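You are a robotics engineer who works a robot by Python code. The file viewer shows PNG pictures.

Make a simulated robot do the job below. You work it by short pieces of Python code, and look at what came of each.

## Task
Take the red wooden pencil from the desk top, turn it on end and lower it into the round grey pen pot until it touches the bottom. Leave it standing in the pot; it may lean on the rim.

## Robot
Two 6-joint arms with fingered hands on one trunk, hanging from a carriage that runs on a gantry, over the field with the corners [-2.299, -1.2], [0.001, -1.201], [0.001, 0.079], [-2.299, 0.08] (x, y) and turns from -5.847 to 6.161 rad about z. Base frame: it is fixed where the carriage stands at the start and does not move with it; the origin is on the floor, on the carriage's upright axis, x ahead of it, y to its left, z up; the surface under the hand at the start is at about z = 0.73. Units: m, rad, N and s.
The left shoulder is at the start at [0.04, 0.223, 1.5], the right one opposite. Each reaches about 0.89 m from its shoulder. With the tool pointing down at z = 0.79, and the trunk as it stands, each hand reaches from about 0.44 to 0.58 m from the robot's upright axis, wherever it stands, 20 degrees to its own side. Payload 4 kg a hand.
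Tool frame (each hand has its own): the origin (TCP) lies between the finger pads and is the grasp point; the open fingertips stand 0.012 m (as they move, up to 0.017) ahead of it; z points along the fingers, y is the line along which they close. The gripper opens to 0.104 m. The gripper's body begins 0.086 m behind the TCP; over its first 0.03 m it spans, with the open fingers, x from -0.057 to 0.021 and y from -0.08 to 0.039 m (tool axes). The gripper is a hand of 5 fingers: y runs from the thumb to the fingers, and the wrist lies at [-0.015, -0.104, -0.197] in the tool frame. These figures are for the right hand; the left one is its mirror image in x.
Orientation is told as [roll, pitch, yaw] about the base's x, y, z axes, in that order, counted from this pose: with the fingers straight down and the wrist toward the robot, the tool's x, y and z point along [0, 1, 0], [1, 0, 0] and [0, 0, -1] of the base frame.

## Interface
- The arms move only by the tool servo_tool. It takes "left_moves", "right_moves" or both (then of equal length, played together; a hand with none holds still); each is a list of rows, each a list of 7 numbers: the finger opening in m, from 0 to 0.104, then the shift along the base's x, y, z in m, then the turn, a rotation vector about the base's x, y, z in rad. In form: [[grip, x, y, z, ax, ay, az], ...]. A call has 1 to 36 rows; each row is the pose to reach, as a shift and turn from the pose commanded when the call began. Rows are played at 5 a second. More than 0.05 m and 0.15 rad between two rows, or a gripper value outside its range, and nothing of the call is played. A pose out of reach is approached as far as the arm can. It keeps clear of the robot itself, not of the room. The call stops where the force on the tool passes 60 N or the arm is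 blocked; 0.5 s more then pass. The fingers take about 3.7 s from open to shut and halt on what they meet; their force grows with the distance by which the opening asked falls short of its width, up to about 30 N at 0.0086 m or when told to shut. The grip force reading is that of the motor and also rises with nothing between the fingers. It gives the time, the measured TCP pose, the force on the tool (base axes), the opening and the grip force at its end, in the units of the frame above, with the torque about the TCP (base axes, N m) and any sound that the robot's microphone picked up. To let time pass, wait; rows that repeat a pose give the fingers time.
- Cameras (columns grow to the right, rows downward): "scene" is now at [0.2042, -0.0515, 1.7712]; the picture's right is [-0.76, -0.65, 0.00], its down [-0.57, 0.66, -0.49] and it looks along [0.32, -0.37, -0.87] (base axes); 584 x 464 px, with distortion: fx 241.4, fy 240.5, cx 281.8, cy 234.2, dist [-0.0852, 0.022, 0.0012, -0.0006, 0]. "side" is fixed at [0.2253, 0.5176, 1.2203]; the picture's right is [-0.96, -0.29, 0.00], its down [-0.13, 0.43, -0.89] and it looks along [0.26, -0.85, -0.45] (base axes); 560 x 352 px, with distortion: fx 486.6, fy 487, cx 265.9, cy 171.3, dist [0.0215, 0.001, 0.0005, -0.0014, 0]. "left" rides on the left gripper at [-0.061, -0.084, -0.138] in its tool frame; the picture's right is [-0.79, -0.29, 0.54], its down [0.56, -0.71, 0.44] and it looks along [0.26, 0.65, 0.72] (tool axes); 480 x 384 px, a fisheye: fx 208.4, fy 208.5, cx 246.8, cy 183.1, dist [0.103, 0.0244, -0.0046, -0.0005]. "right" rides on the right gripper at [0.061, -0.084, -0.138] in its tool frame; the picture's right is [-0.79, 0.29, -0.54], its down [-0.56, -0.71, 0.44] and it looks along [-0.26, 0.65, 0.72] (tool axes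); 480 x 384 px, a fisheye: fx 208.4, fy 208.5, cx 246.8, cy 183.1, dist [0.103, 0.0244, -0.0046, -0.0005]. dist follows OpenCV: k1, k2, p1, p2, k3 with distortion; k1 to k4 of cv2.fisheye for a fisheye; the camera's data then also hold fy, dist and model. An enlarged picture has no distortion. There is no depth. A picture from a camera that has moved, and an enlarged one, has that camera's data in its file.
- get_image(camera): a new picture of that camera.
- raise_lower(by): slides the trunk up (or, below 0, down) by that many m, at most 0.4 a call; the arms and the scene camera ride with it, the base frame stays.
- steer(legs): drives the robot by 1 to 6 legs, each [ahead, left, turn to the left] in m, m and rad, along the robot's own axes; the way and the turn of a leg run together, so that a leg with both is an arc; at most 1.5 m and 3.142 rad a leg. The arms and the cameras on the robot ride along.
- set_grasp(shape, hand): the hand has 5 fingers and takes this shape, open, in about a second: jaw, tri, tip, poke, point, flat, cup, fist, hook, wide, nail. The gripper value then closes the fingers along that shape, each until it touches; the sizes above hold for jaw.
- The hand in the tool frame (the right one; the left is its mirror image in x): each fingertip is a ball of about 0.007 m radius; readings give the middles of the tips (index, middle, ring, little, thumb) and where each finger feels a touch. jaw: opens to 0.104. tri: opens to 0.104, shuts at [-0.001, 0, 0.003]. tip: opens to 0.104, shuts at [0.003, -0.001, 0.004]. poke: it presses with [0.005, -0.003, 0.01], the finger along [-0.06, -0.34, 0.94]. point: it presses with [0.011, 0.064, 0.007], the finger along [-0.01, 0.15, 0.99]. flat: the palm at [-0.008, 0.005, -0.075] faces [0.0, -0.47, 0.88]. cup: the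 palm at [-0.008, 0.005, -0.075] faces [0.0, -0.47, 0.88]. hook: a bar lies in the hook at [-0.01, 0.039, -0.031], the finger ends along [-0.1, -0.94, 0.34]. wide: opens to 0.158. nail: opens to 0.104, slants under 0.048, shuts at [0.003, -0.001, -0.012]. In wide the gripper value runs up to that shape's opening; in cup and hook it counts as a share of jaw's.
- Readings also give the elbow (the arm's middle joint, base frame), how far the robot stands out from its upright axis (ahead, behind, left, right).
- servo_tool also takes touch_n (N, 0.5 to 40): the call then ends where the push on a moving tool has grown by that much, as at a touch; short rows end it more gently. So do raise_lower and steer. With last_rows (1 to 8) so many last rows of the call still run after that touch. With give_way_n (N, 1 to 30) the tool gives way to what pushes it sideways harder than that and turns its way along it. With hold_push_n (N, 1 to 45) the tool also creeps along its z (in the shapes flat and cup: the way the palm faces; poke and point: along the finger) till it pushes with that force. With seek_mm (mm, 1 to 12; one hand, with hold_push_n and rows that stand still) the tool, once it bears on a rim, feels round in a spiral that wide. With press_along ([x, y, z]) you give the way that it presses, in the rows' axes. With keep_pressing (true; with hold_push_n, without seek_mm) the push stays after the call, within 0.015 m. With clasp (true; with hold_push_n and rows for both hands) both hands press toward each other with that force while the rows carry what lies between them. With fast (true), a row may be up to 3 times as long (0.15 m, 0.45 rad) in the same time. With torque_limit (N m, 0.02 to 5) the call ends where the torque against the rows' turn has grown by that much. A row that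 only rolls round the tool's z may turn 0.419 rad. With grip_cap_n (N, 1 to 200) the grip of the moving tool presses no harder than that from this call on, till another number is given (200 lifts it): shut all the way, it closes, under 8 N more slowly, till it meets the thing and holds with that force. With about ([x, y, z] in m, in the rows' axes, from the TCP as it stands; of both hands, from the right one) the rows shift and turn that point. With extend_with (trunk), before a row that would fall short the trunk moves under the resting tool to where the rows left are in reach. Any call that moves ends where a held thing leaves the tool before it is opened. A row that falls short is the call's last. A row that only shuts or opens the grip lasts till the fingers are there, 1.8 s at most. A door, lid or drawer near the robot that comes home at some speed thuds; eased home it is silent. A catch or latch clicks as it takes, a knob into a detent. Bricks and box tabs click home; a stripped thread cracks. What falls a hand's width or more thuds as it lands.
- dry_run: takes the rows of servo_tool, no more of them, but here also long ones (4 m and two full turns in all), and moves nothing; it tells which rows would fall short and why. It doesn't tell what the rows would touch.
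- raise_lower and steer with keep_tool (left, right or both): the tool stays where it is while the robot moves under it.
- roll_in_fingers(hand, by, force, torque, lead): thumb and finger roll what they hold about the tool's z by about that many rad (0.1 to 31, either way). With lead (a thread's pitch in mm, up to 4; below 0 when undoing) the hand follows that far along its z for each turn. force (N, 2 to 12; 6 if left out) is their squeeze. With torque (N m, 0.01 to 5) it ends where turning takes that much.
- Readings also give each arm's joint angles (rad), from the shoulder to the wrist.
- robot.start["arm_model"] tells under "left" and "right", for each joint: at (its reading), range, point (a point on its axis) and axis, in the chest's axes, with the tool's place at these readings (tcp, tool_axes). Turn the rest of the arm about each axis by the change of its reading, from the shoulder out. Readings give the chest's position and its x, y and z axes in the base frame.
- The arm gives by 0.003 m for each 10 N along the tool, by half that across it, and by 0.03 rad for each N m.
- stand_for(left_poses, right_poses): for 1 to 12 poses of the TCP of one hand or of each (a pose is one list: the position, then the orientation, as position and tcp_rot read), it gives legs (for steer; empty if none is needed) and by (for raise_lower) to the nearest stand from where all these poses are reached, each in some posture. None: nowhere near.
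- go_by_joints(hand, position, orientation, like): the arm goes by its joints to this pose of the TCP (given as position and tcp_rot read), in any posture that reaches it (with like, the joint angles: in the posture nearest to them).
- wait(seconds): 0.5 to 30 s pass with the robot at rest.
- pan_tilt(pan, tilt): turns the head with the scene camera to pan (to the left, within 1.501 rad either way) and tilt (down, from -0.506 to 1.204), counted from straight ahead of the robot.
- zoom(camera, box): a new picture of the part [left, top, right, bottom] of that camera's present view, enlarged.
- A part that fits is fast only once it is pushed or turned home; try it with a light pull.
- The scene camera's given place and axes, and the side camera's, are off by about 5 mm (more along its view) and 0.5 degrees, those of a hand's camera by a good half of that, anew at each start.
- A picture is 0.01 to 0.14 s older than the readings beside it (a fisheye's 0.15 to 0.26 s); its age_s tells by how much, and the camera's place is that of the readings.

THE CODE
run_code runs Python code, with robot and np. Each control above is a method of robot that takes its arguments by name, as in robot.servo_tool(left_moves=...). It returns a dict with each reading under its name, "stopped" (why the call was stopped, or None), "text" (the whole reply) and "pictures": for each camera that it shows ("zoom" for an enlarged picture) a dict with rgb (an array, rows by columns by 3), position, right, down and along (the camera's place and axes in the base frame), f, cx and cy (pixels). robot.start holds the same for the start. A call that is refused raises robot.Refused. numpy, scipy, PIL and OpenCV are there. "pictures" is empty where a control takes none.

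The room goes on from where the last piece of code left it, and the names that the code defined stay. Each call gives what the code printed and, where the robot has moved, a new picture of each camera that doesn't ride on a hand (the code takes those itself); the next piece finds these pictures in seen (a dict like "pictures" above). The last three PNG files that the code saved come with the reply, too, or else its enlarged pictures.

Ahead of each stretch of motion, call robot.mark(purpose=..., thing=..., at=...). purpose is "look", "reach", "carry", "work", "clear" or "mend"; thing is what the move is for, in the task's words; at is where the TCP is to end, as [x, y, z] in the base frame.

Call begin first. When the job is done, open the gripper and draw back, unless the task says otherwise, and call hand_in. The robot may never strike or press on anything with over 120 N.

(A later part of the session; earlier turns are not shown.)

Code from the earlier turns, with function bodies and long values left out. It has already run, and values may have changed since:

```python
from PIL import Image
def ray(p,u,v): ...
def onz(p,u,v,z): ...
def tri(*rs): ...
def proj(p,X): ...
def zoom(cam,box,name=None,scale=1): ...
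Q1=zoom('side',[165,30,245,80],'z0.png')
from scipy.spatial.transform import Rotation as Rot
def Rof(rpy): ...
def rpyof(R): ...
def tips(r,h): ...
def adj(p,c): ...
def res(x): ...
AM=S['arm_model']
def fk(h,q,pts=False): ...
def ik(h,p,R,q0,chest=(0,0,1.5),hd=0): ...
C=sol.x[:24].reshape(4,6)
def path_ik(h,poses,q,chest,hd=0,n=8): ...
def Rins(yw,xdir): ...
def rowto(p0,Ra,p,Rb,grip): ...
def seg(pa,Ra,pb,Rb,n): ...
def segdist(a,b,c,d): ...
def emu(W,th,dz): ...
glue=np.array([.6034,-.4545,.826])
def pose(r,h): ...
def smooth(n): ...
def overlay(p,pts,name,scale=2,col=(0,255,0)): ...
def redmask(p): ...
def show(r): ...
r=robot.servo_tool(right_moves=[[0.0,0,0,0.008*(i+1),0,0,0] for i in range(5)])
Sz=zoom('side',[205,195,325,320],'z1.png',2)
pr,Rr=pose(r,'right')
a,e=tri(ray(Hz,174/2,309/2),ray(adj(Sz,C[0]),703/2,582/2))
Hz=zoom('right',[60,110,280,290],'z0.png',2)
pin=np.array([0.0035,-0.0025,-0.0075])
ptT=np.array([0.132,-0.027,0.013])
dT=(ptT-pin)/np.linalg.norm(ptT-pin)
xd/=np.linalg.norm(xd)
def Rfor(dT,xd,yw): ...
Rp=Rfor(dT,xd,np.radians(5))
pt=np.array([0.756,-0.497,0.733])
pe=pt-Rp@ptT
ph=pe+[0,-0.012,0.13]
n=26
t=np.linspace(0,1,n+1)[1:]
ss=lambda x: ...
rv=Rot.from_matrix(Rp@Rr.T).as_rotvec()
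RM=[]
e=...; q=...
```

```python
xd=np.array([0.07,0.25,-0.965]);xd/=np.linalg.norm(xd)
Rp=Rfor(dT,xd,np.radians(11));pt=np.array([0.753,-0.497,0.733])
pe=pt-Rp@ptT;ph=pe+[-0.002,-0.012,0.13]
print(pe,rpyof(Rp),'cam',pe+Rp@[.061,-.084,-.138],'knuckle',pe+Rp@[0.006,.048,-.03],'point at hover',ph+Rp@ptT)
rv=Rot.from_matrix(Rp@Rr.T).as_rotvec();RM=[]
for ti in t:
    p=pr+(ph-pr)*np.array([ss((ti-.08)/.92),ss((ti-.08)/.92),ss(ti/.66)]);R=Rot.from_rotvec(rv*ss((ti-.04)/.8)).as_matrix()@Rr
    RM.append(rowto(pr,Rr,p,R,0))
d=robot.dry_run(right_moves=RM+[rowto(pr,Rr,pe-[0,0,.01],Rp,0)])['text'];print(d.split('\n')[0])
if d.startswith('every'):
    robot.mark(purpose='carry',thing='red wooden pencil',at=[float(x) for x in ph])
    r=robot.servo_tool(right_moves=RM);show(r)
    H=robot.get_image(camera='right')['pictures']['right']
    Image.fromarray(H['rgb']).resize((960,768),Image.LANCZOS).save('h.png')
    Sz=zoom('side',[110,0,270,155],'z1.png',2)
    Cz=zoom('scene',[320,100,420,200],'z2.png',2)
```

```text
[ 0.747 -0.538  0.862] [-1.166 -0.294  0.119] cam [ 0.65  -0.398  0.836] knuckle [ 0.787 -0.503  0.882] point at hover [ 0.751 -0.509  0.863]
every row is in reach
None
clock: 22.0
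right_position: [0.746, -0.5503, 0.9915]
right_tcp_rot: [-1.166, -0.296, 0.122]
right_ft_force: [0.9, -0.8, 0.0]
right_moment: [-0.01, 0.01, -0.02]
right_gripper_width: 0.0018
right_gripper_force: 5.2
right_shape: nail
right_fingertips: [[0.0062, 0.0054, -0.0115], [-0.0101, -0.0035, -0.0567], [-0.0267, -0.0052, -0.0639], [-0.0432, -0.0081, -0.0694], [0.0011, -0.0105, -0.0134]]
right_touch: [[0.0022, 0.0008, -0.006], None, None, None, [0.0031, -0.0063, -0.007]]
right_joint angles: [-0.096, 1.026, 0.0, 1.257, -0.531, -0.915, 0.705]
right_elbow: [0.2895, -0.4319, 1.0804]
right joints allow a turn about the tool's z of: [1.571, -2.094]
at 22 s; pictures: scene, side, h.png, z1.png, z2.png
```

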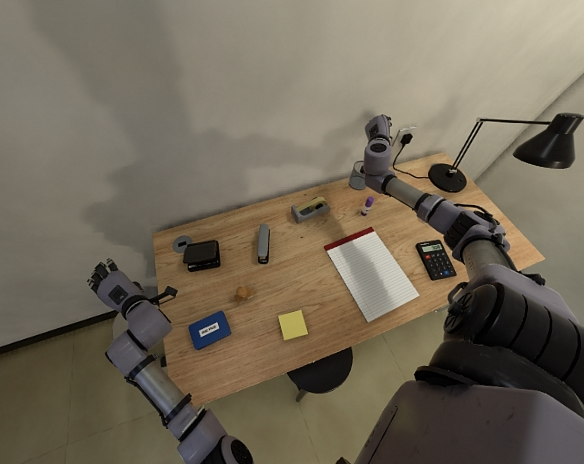

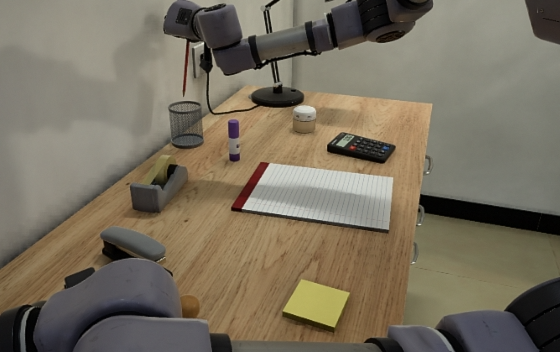

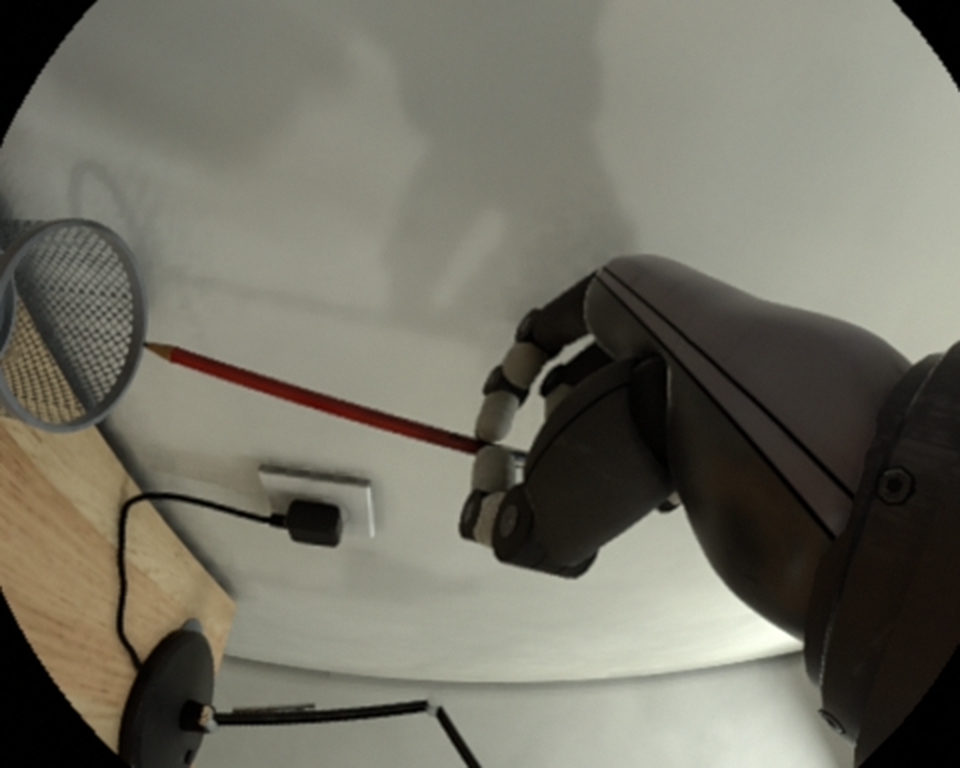

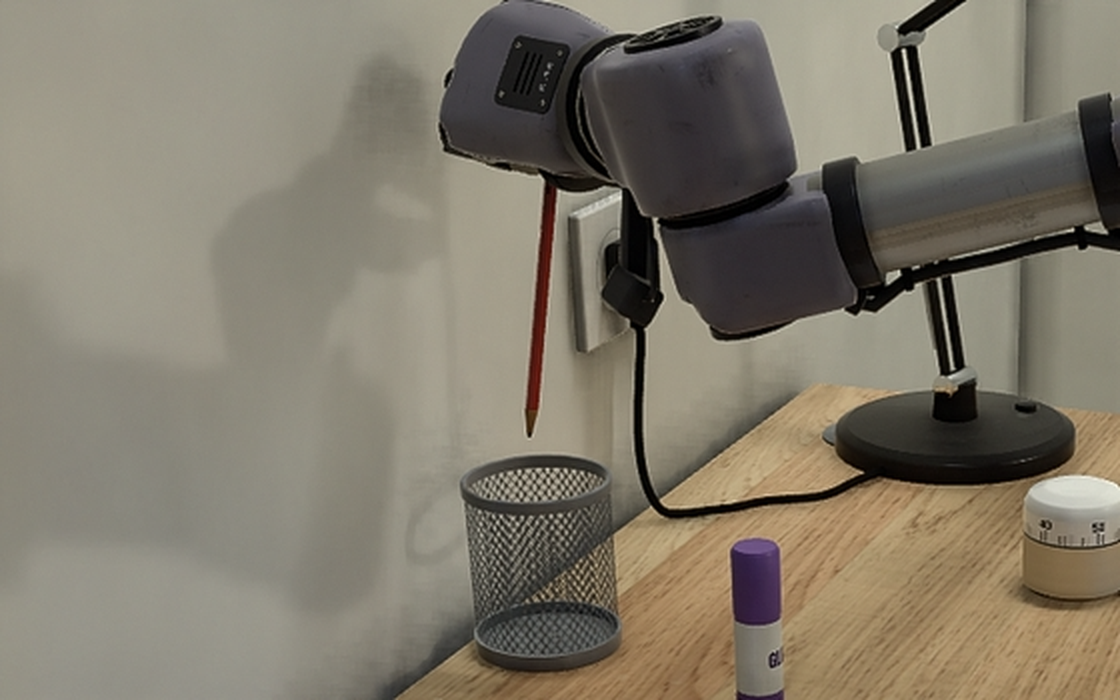

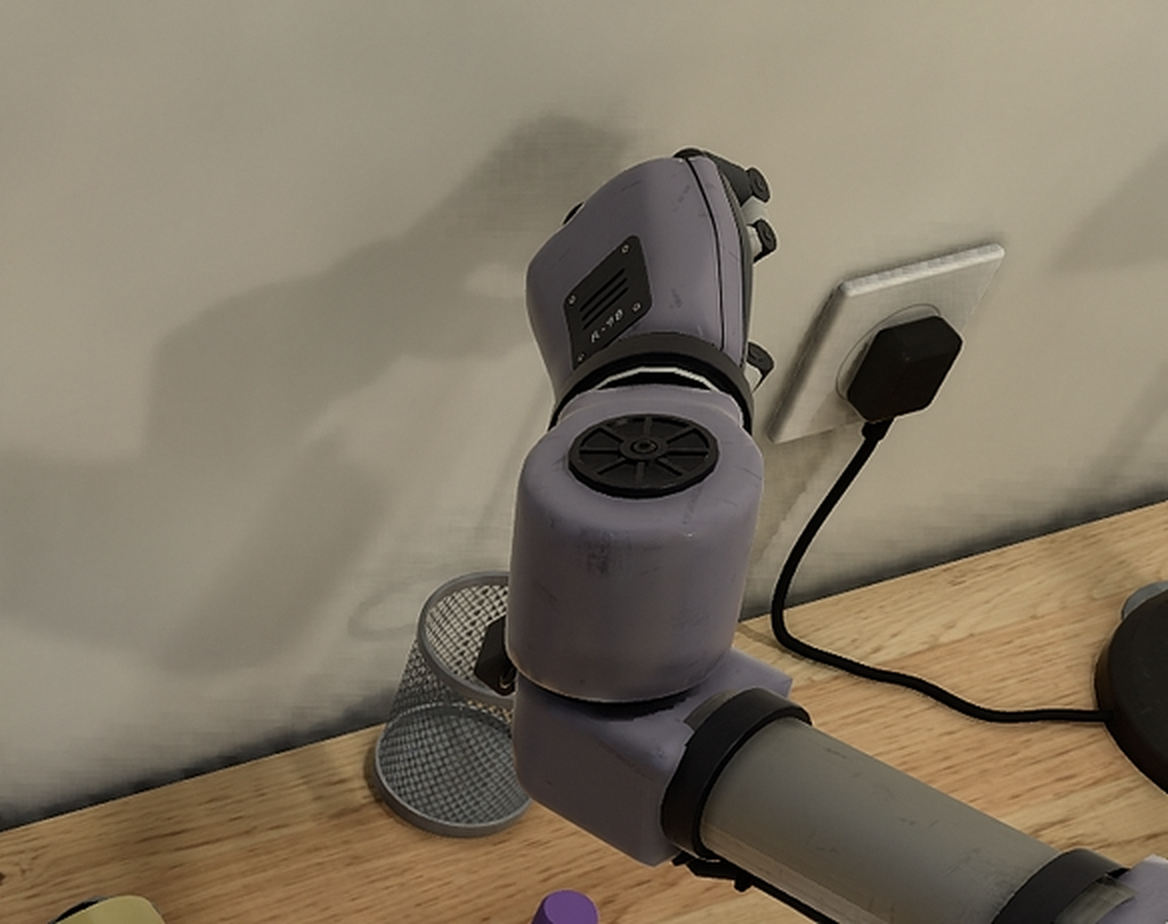

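```python
pr,Rr=pose(r,'right');Rc=np.array(r['chest axes']).T;oc=np.array(r['chest position']);qn=np.array(r['right_joint angles'])
def frames(h,q):
    m=AM[h];R=np.eye(3);t=np.zeros(3);P=[];A=[]
    for i in range(7):
        p=np.array(m['point'][i]);a=np.array(m['axis'][i]);P.append(Rc@(R@p+t)+oc);A.append(Rc@R@a)
        Ri=Rot.from_rotvec(a*(q[i]-m['at'][i])).as_matrix()
        t=t+R@(p-Ri@p);R=R@Ri
    return np.array(P),np.array(A)
P,A=frames('right',qn);print(P[3:],A[3:],Rc@fk('right',qn)[0]+oc,pr)
SzA=adj(Sz,C[0])
C1=np.r_[Rc@C[1,:3],Rc@C[1,3:]];CzA=adj(Cz,C1)
pts=[P[5]+A[5]*s for s in np.arange(-.1,.101,.02)]+[P[4]+A[4]*s for s in np.arange(0,.23,.02)]
overlay(SzA,pts,'z0.png');overlay(CzA,pts+[glue,[.754,-.5145,.736]],'z1.png')
print(proj(SzA,np.array(pts[:11]))*2)
Hz=zoom('right',[0,95,130,230],'z2.png',2)
a,e=tri(ray(H,145/2,345/2),ray(SzA,530/2,436/2));print('point',a,e,(a-pr)@Rr,np.linalg.norm((a-pr)@Rr-pin))
print('socket',tri(ray(H,371/2,479/2),ray(adj(Q1,C[0]),187,123),ray(CzA,838/2,280/2)))
```

```text
[[ 0.289 -0.432  1.08 ]
 [ 0.384 -0.439  1.041]
 [ 0.598 -0.391  1.049]
 [ 0.639 -0.427  1.042]] [[ 0.315 -0.419  0.851]
 [ 0.946  0.204 -0.251]
 [ 0.237  0.086  0.967]
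 [ 0.75  -0.649 -0.126]] [ 0.745 -0.55   0.992] [ 0.746 -0.55   0.992]
[[ 764.222  330.296]
 [ 751.615  288.049]
 [ 738.777  245.029]
 [ 725.703  201.216]
 [ 712.385  156.587]
 [ 698.816  111.119]
 [ 684.991   64.788]
 [ 670.9     17.57 ]
 [ 656.537  -30.562]
 [ 641.893  -79.633]
 [ 626.96  -129.673]]
point [ 0.761 -0.528  0.845] [0.00030017408913583674, 0.0003001740891358066] [ 0.142 -0.026  0.039] 0.14781218303881688
socket (array([ 0.805, -0.684,  0.93 ]), [0.0007288345873334848, 0.0006701634808404114, 0.00020874320462123774])
at 22 s; pictures: z0.png, z1.png, z2.png
```

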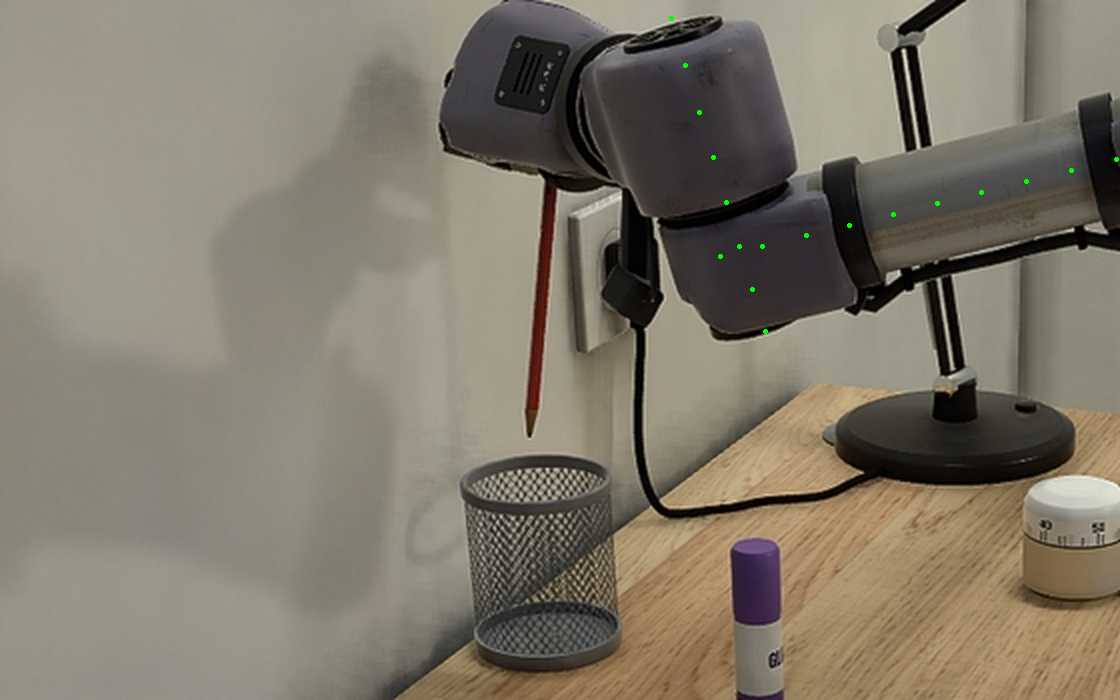

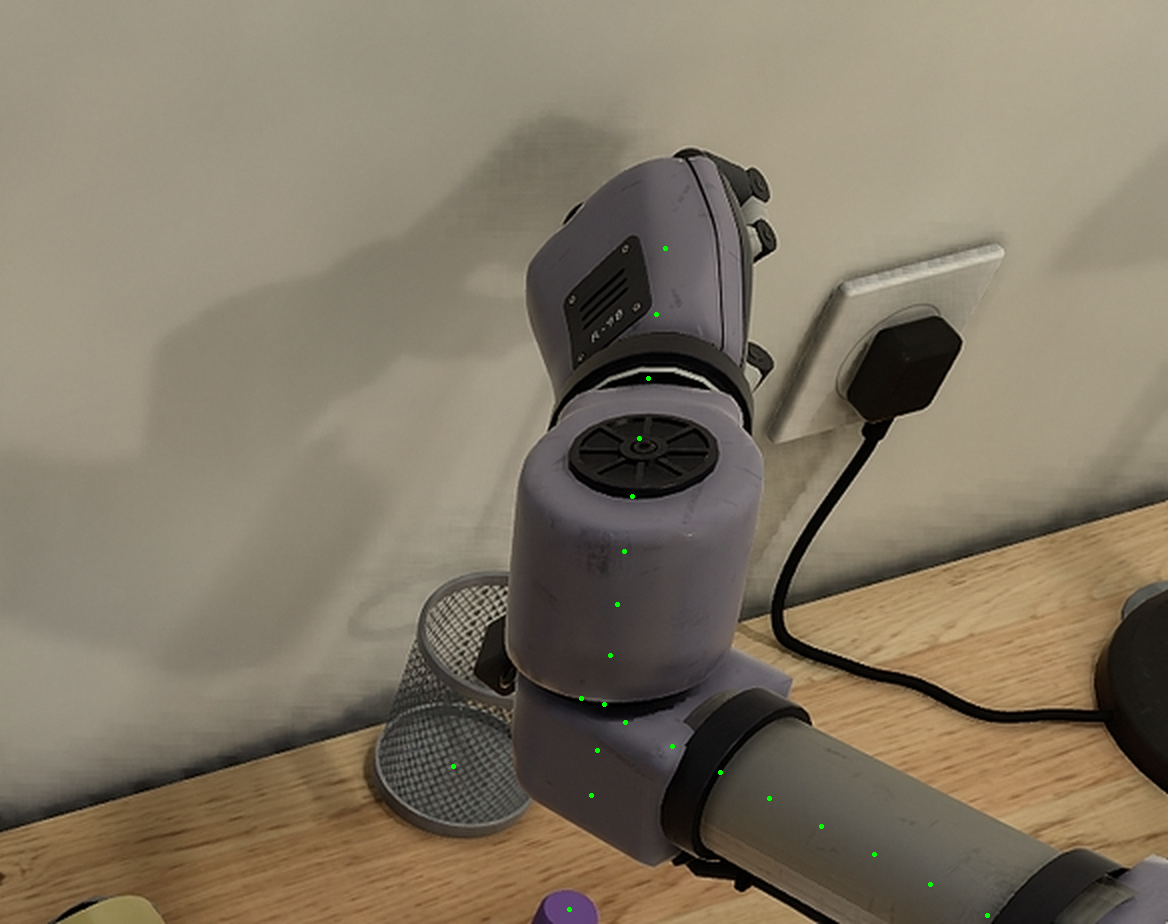

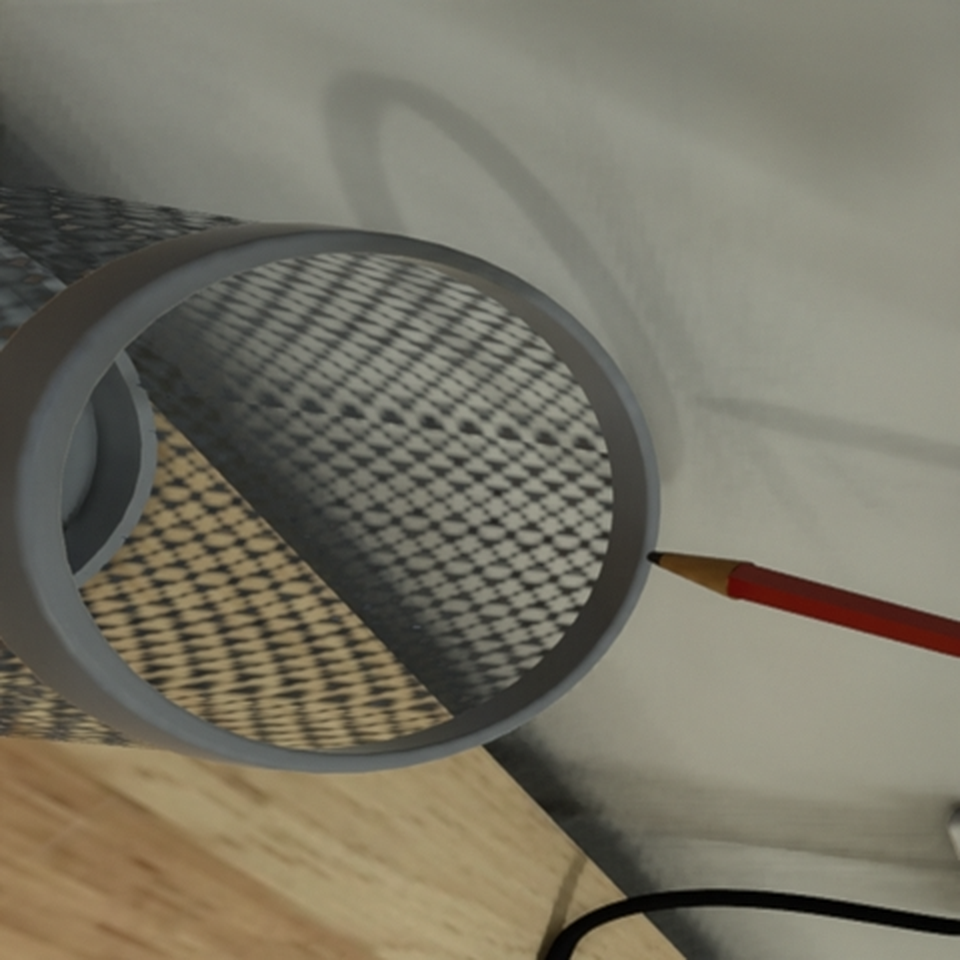

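```python
rimpx=np.array([[655,490],[625,390],[530,295],[400,242],[250,250],[120,325],[30,470],[50,610],[170,722],[340,765],[500,728],[610,630]])/2
X=np.array([onz(Hz,a_,b_,.8265)[:2] for a_,b_ in rimpx])
c_=np.linalg.lstsq(np.c_[2*X,np.ones(len(X))],(X**2).sum(1),rcond=None)[0];print('rim',c_[:2],np.sqrt(c_[2]+c_[:2]@c_[:2]))
ptT=(a-pr)@Rr
Rf=Rot.from_rotvec([0.09,0,0]).as_matrix()@Rr
ptf=np.array([0.760,-0.503,0.733]);pf=ptf-Rf@ptT;print('pf',pf,Rf@(ptT-pin)/.148)
def cyl(c0,ax,s0,s1,rad):
    e1=np.cross(ax,[0,1,0.3]);e1/=np.linalg.norm(e1);e2=np.cross(ax,e1)
    return np.array([c0+ax*s+rr*(np.cos(f)*e1+np.sin(f)*e2) for s in np.linspace(s0,s1,12) for f in np.linspace(0,6.28,24) for rr in(rad,rad/2)])
def dcyl(X,c,rad):
    return np.hypot(np.maximum(0,np.linalg.norm(X[:,:2]-c[:2],axis=1)-rad),np.maximum(0,X[:,2]-c[2])).min()
for dzz in(0.02,0,-.015):
    q,e=ik('right',pf+[0,0,dzz],Rf,qn,oc,.488);P,A=frames('right',q)
    B=cyl(P[5],A[5],-.1,0,.045);F=cyl(P[4],A[4],0,.17,.05);cm=(pf+[0,0,dzz]+Rf@[.061,-.084,-.138])[None]
    print(q.round(2),round(e,4),'glue',dcyl(B,glue,.013),dcyl(F,glue,.013),dcyl(cm,glue,.013)-.025,'tape',dcyl(B,np.array([.69,-.295,.8]),.04),dcyl(cm,np.array([.69,-.295,.8]),.04)-.025,B[:,2].min())
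print(pf+Rf@[.006,.048,-.03])
```

```text
rim [ 0.752 -0.513] 0.039866316391109935
pf [ 0.745 -0.538  0.877] [ 0.127  0.183 -0.974]
[ 0.03  0.83  0.    1.01 -0.76 -0.75  0.85] 0.0 glue 0.04400511596045661 0.08981064340125029 0.058207532198722635 tape 0.09864407316530743 0.08426400634422512 0.8590950373102392
[ 0.06  0.8   0.    0.93 -0.85 -0.71  0.92] 0.0 glue 0.026365889684725387 0.08330129818861283 0.04576112274080026 tape 0.09414938723209157 0.0697748181709045 0.838918220769533
[ 0.09  0.77  0.    0.86 -0.93 -0.68  0.98] 0.0 glue 0.01476791039463268 0.07984395098627854 0.03899116188382152 tape 0.09335126771197375 0.06038148784737158 0.8239225519130806
[ 0.785 -0.505  0.9  ]
at 22 s; pictures: none, as the robot has not moved
```

```python
ptf=np.array([0.759,-0.501,0.733]);pf=ptf-Rf@ptT
robot.mark(purpose='carry',thing='red wooden pencil',at=[float(x) for x in pf])
p1=pf+[0,0,.014];RM=[]
for ti in np.linspace(0,1,9)[1:]:
    k=ss(ti/.7);R=Rot.from_rotvec([0.09*k,0,0]).as_matrix()@Rr
    pnt=a+(ptf+[0,0,.014]-a)*np.array([k,k,ss(ti)])
    RM.append(rowto(pr,Rr,pnt-R@ptT,R,0))
r=robot.servo_tool(right_moves=RM);print(r['stopped'],r['clock'],r['right_position'],r.get('right_touch'))
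if r['stopped'] is None:
    r=robot.servo_tool(right_moves=[[0,0,0,-.004*(i+1),0,0,0] for i in range(4)],touch_n=1.5)
show(r)
H=robot.get_image(camera='right')['pictures']['right']
Image.fromarray(H['rgb']).resize((960,768),Image.LANCZOS).save('h.png')
Sz=zoom('side',[135,60,265,170],'z1.png',2)
Hz=zoom('right',[30,100,270,280],'z2.png',2)
```

```text
None 24.1 [0.7434, -0.5358, 0.8916] [[0.0029, 0.001, -0.0055], None, None, None, [0.002, -0.0057, -0.0074]]
None
clock: 25.4
right_position: [0.7437, -0.5347, 0.8745]
right_tcp_rot: [-1.072, -0.305, 0.092]
right_ft_force: [-1.0, -0.3, 0.0]
right_moment: [0.02, -0.02, 0.0]
right_gripper_width: 0.0017
right_gripper_force: 4.8
right_shape: nail
right_fingertips: [[0.0057, 0.0055, -0.0119], [-0.0101, -0.0035, -0.0567], [-0.0267, -0.0052, -0.0639], [-0.0432, -0.0081, -0.0694], [-0.0006, -0.0108, -0.0133]]
right_touch: [[0.0025, 0.0014, -0.0055], None, None, None, [0.0021, -0.0065, -0.0067]]
right_joint angles: [0.054, 0.794, 0.0, 0.944, -0.85, -0.719, 0.911]
right_elbow: [0.2932, -0.3752, 1.0195]
right joints allow a turn about the tool's z of: [0.873, -1.745]
at 25 s; pictures: scene, side, h.png, z1.png, z2.png
```

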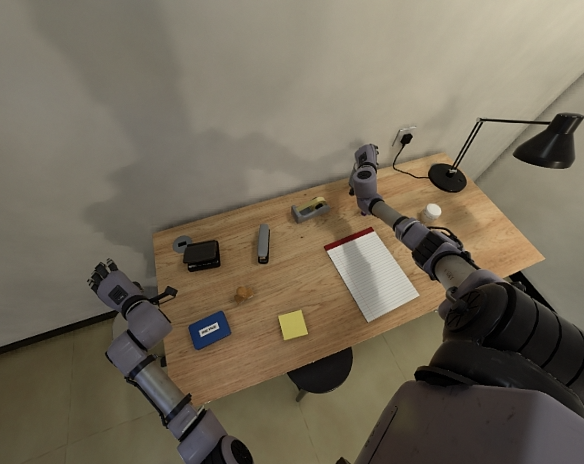

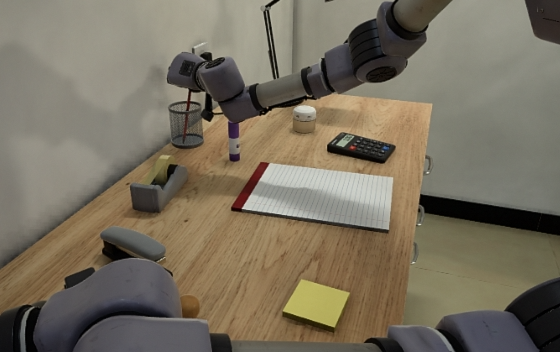

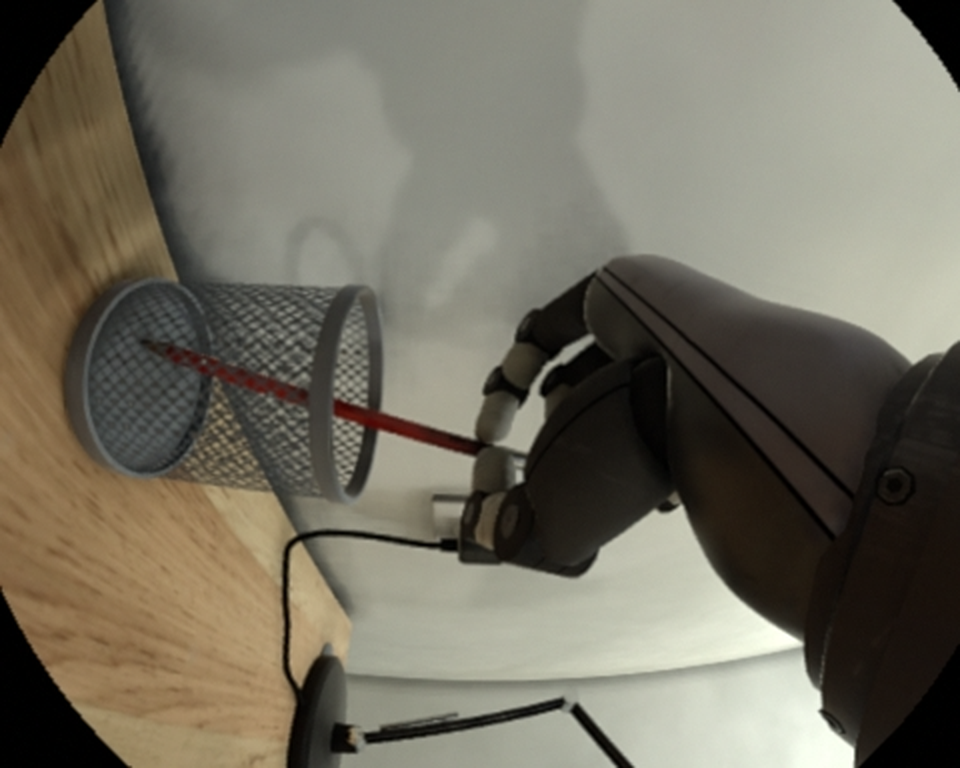

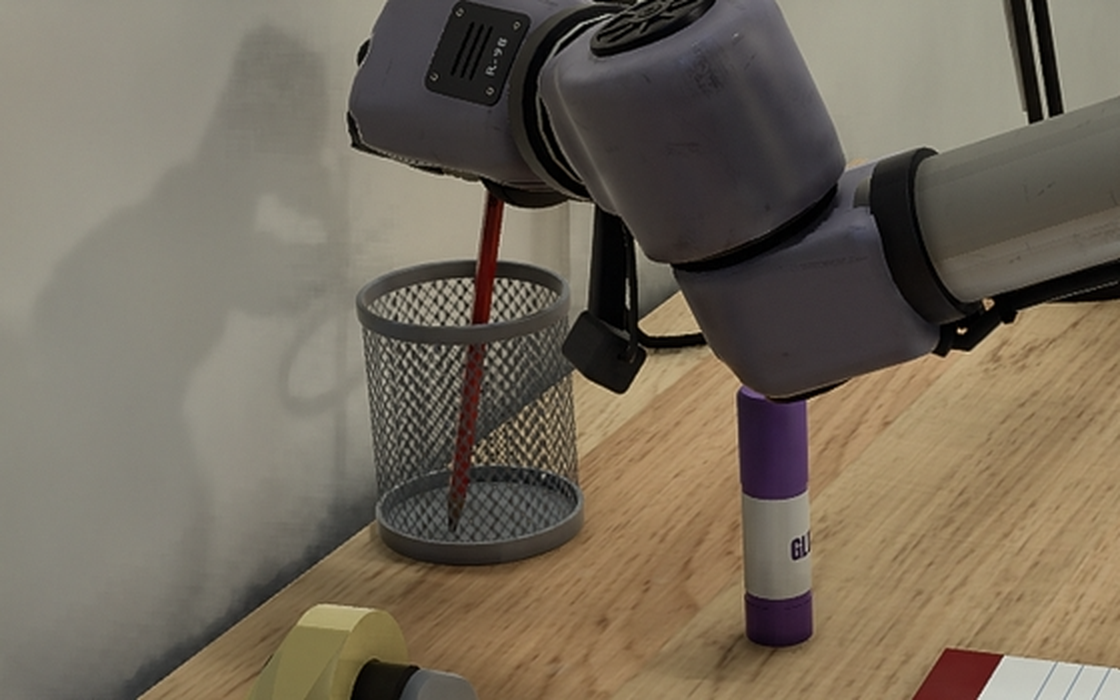

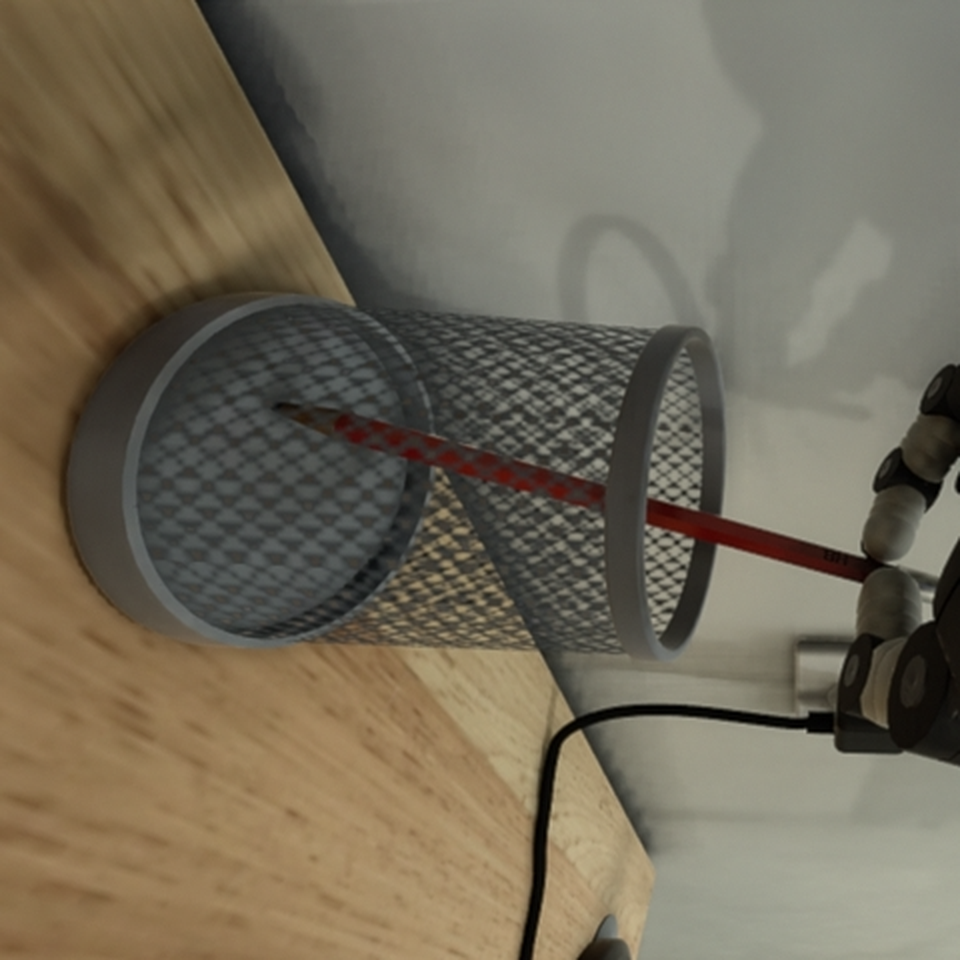

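```python
pr,Rr=pose(r,'right')
b,e=tri(ray(Hz,276/2,405/2),ray(adj(Sz,C[0]),453/2,531/2));print('point',b,e,(b-pr)@Rr,np.linalg.norm((b-pr)@Rr-pin))
Hz3=zoom('right',[50,150,100,195],'z0.png',2)
Sz3=zoom('side',[165,125,207,152],'z1.png',2)
for z in(.727,.729,.731,.733):
    X=np.array([onz(Hz,a_/2,b_/2,z)[:2] for a_,b_ in((68,490),(85,410),(80,565))]);print(z,np.linalg.norm(X-[.752,-.513],axis=1))
    X=np.array([onz(Hz,a_/2,b_/2,z)[:2] for a_,b_ in((404,480),(385,540),(340,590),(290,620))]);print('   floor far',np.linalg.norm(X-[.752,-.513],axis=1))
```

```text
point [ 0.755 -0.495  0.733] [0.0008952348186660764, 0.0008952348186663595] [ 0.141 -0.028  0.033] 0.14541632485685627
0.727 [0.042 0.042 0.043]
   floor far [0.041 0.041 0.039 0.039]
0.729 [0.044 0.044 0.045]
   floor far [0.038 0.039 0.037 0.038]
0.731 [0.046 0.045 0.046]
   floor far [0.035 0.036 0.036 0.037]
0.733 [0.047 0.047 0.048]
   floor far [0.032 0.033 0.034 0.037]
at 25 s; pictures: z0.png, z1.png
```

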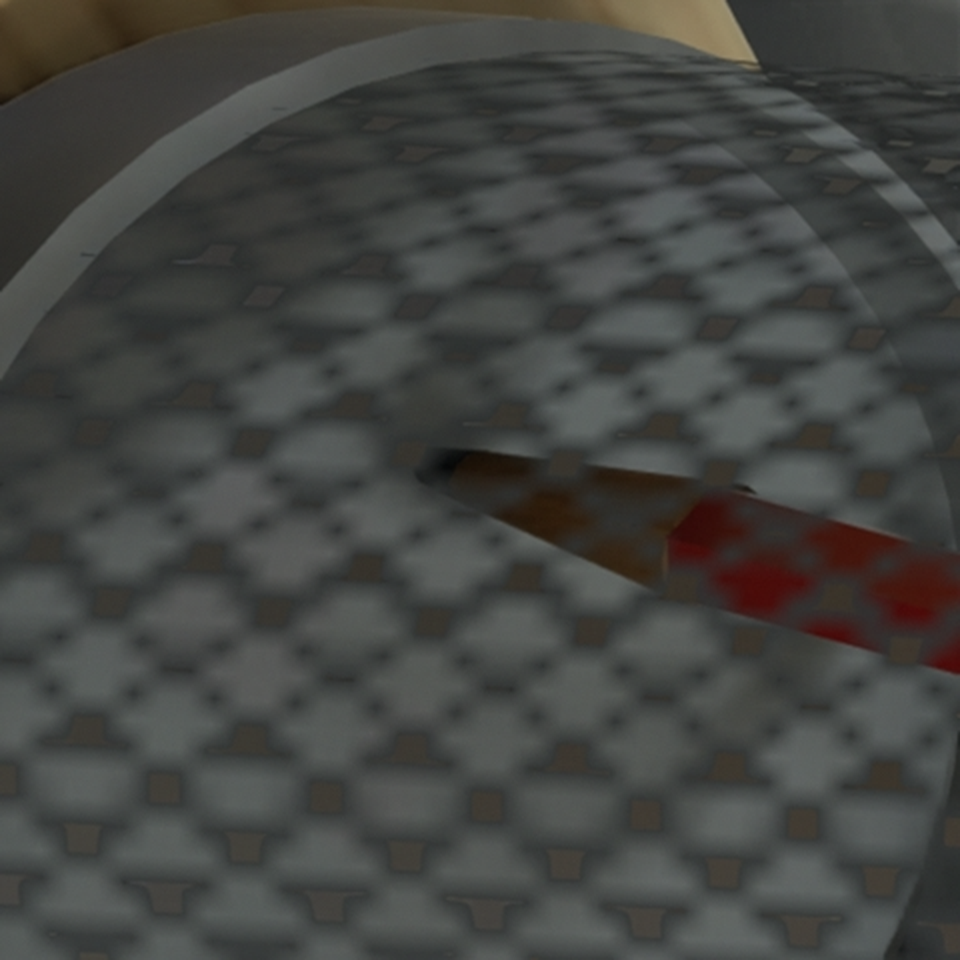

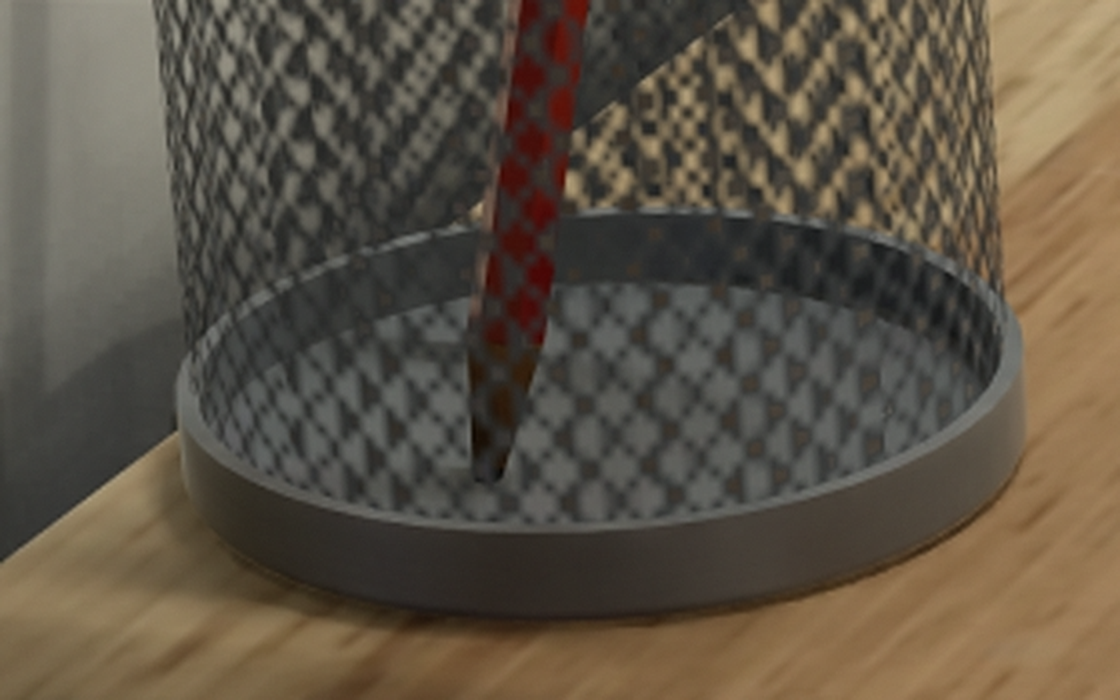

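```python
Hb=zoom('right',[205,195,275,255],'z2.png',1)
robot.mark(purpose='carry',thing='red wooden pencil',at=[float(pr[0]),float(pr[1]),float(pr[2]-.006)])
r=robot.servo_tool(right_moves=[[0,0,0,-.0025*(i+1),0,0,0] for i in range(3)],touch_n=1.0)
show(r)
Hz3=zoom('right',[50,150,100,195]);Hb2=zoom('right',[205,195,275,255])
Image.fromarray(np.hstack([Hz3['rgb'],Hb['rgb'],Hb2['rgb']])).save('z2.png')
Sz3=zoom('side',[165,125,207,152],'z1.png',2)
```

```text
stopped in row 2 (right hand): the force on the tool changed by as much as was asked; the commanded pose now lies on the row's line, as far along as the tool got
clock: 26.4
right_position: [0.7416, -0.5352, 0.8734]
right_tcp_rot: [-1.068, -0.304, 0.088]
right_ft_force: [0.2, -0.9, 0.0]
right_moment: [0.03, -0.03, 0.0]
right_gripper_width: 0.0014
right_gripper_force: 5.2
right_shape: nail
right_fingertips: [[0.0057, 0.0055, -0.0119], [-0.0101, -0.0035, -0.0567], [-0.0267, -0.0052, -0.0639], [-0.0432, -0.0081, -0.0694], [-0.0006, -0.0108, -0.0133]]
right_touch: [[0.0029, 0.001, -0.0056], None, None, None, [0.0003, -0.0063, -0.0067]]
right_joint angles: [0.056, 0.792, 0.0, 0.939, -0.852, -0.717, 0.915]
right_elbow: [0.2913, -0.3751, 1.0199]
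right joints allow a turn about the tool's z of: [0.873, -1.745]
at 26 s; pictures: scene, side, z2.png, z1.png
```

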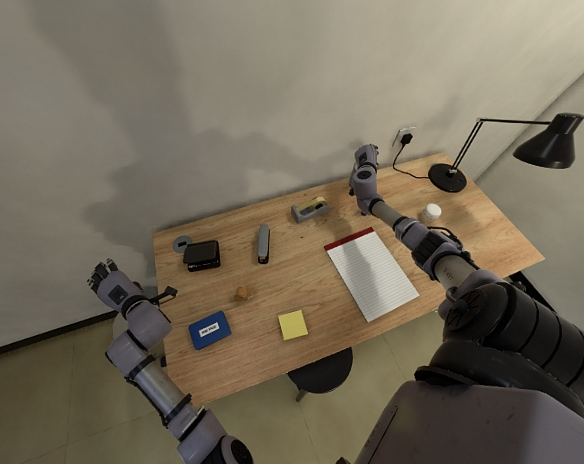

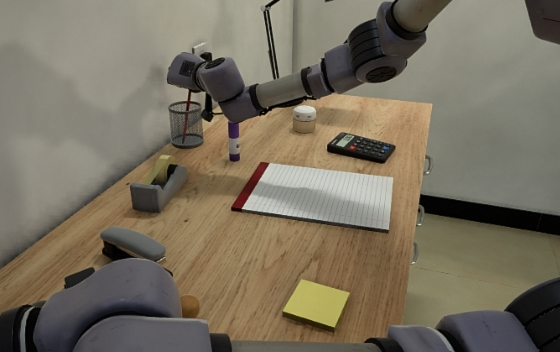

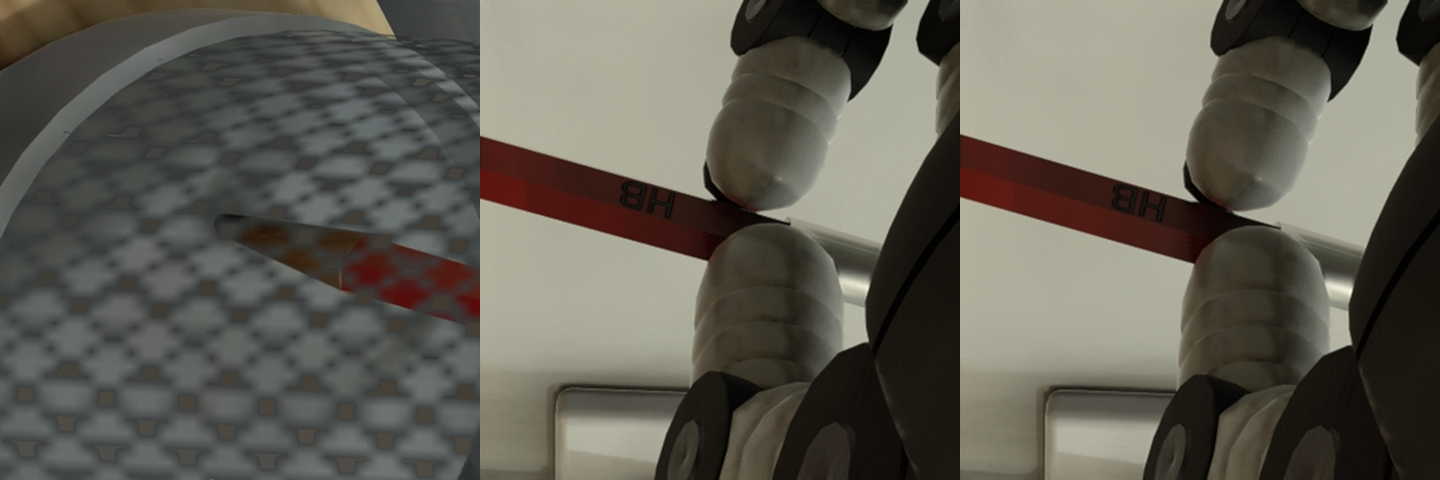

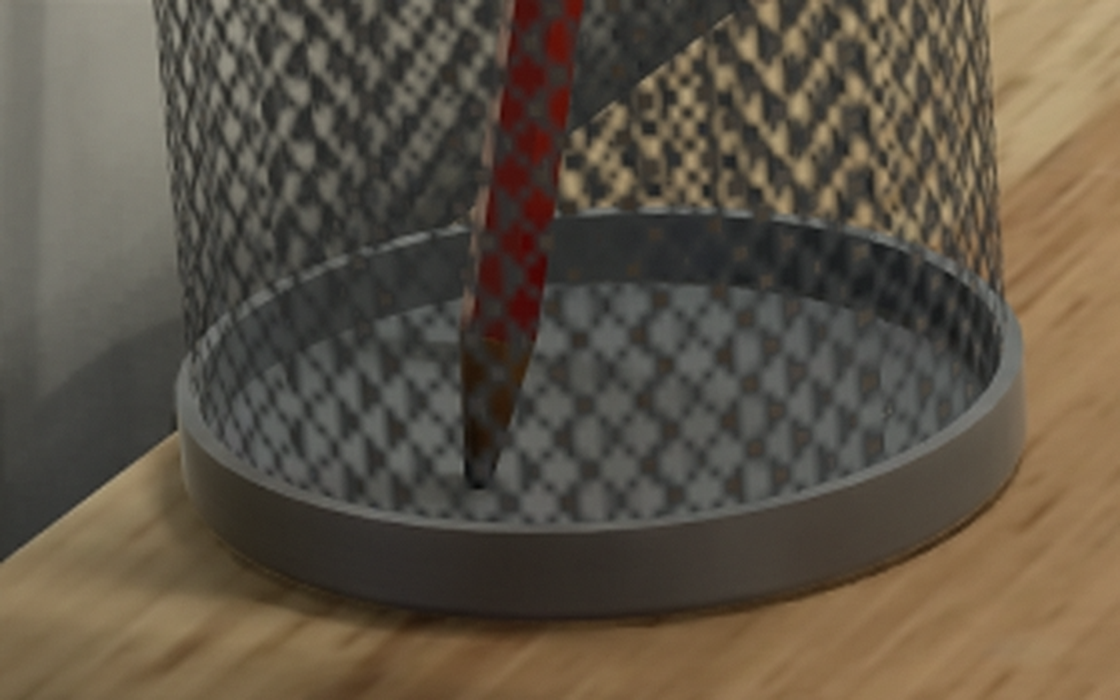

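```python
pr,Rr=pose(r,'right');pend=pr+np.array([-.10,.11,.13]);c1=pr-Rr[:,2]*.08+[-.01,0,.01]
RM=[[0.022,0,0,0,0,0,0]]
for ti in np.linspace(0,1,11)[1:]:
    s=ss(ti);p=(1-s)**2*pr+2*s*(1-s)*c1+s*s*pend
    RM.append(rowto(pr,Rr,p,Rr,0.022+0.04*max(0,(ti-.3)/.7)))
d=robot.dry_run(right_moves=RM)['text'];print(d.split('\n')[0])
if d.startswith('every'):
    robot.mark(purpose='clear',thing='red wooden pencil',at=[float(x) for x in pend])
    r=robot.servo_tool(right_moves=RM);show(r);print([l for l in r['text'].split('\n') if 'sound' in l or 'heard' in l])
    H=robot.get_image(camera='right')['pictures']['right']
    Image.fromarray(H['rgb']).resize((960,768),Image.LANCZOS).save('h.png')
    Sz=zoom('side',[135,60,265,170],'z1.png',2)
    Cz=zoom('scene',[330,135,410,220],'z2.png',2)
```

```text
every row is in reach
None
clock: 29.9
right_position: [0.6423, -0.4275, 1.0044]
right_tcp_rot: [-1.072, -0.306, 0.092]
right_ft_force: [0.7, 0.0, 0.1]
right_moment: [0.0, -0.02, 0.0]
right_gripper_width: 0.0596
right_gripper_force: 0.0
right_shape: nail
right_fingertips: [[0.0088, 0.0372, -0.0024], [-0.0097, -0.0034, -0.0468], [-0.0262, -0.0073, -0.0566], [-0.0415, -0.0095, -0.0614], [-0.0003, -0.0386, -0.0054]]
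right_joint angles: [-0.459, 1.159, 0.0, 1.911, -0.374, -1.464, 0.84]
right_elbow: [0.2602, -0.4746, 1.1231]
right joints allow a turn about the tool's z of: [1.92, 0.0]
[]
at 30 s; pictures: scene, side, h.png, z1.png, z2.png
```

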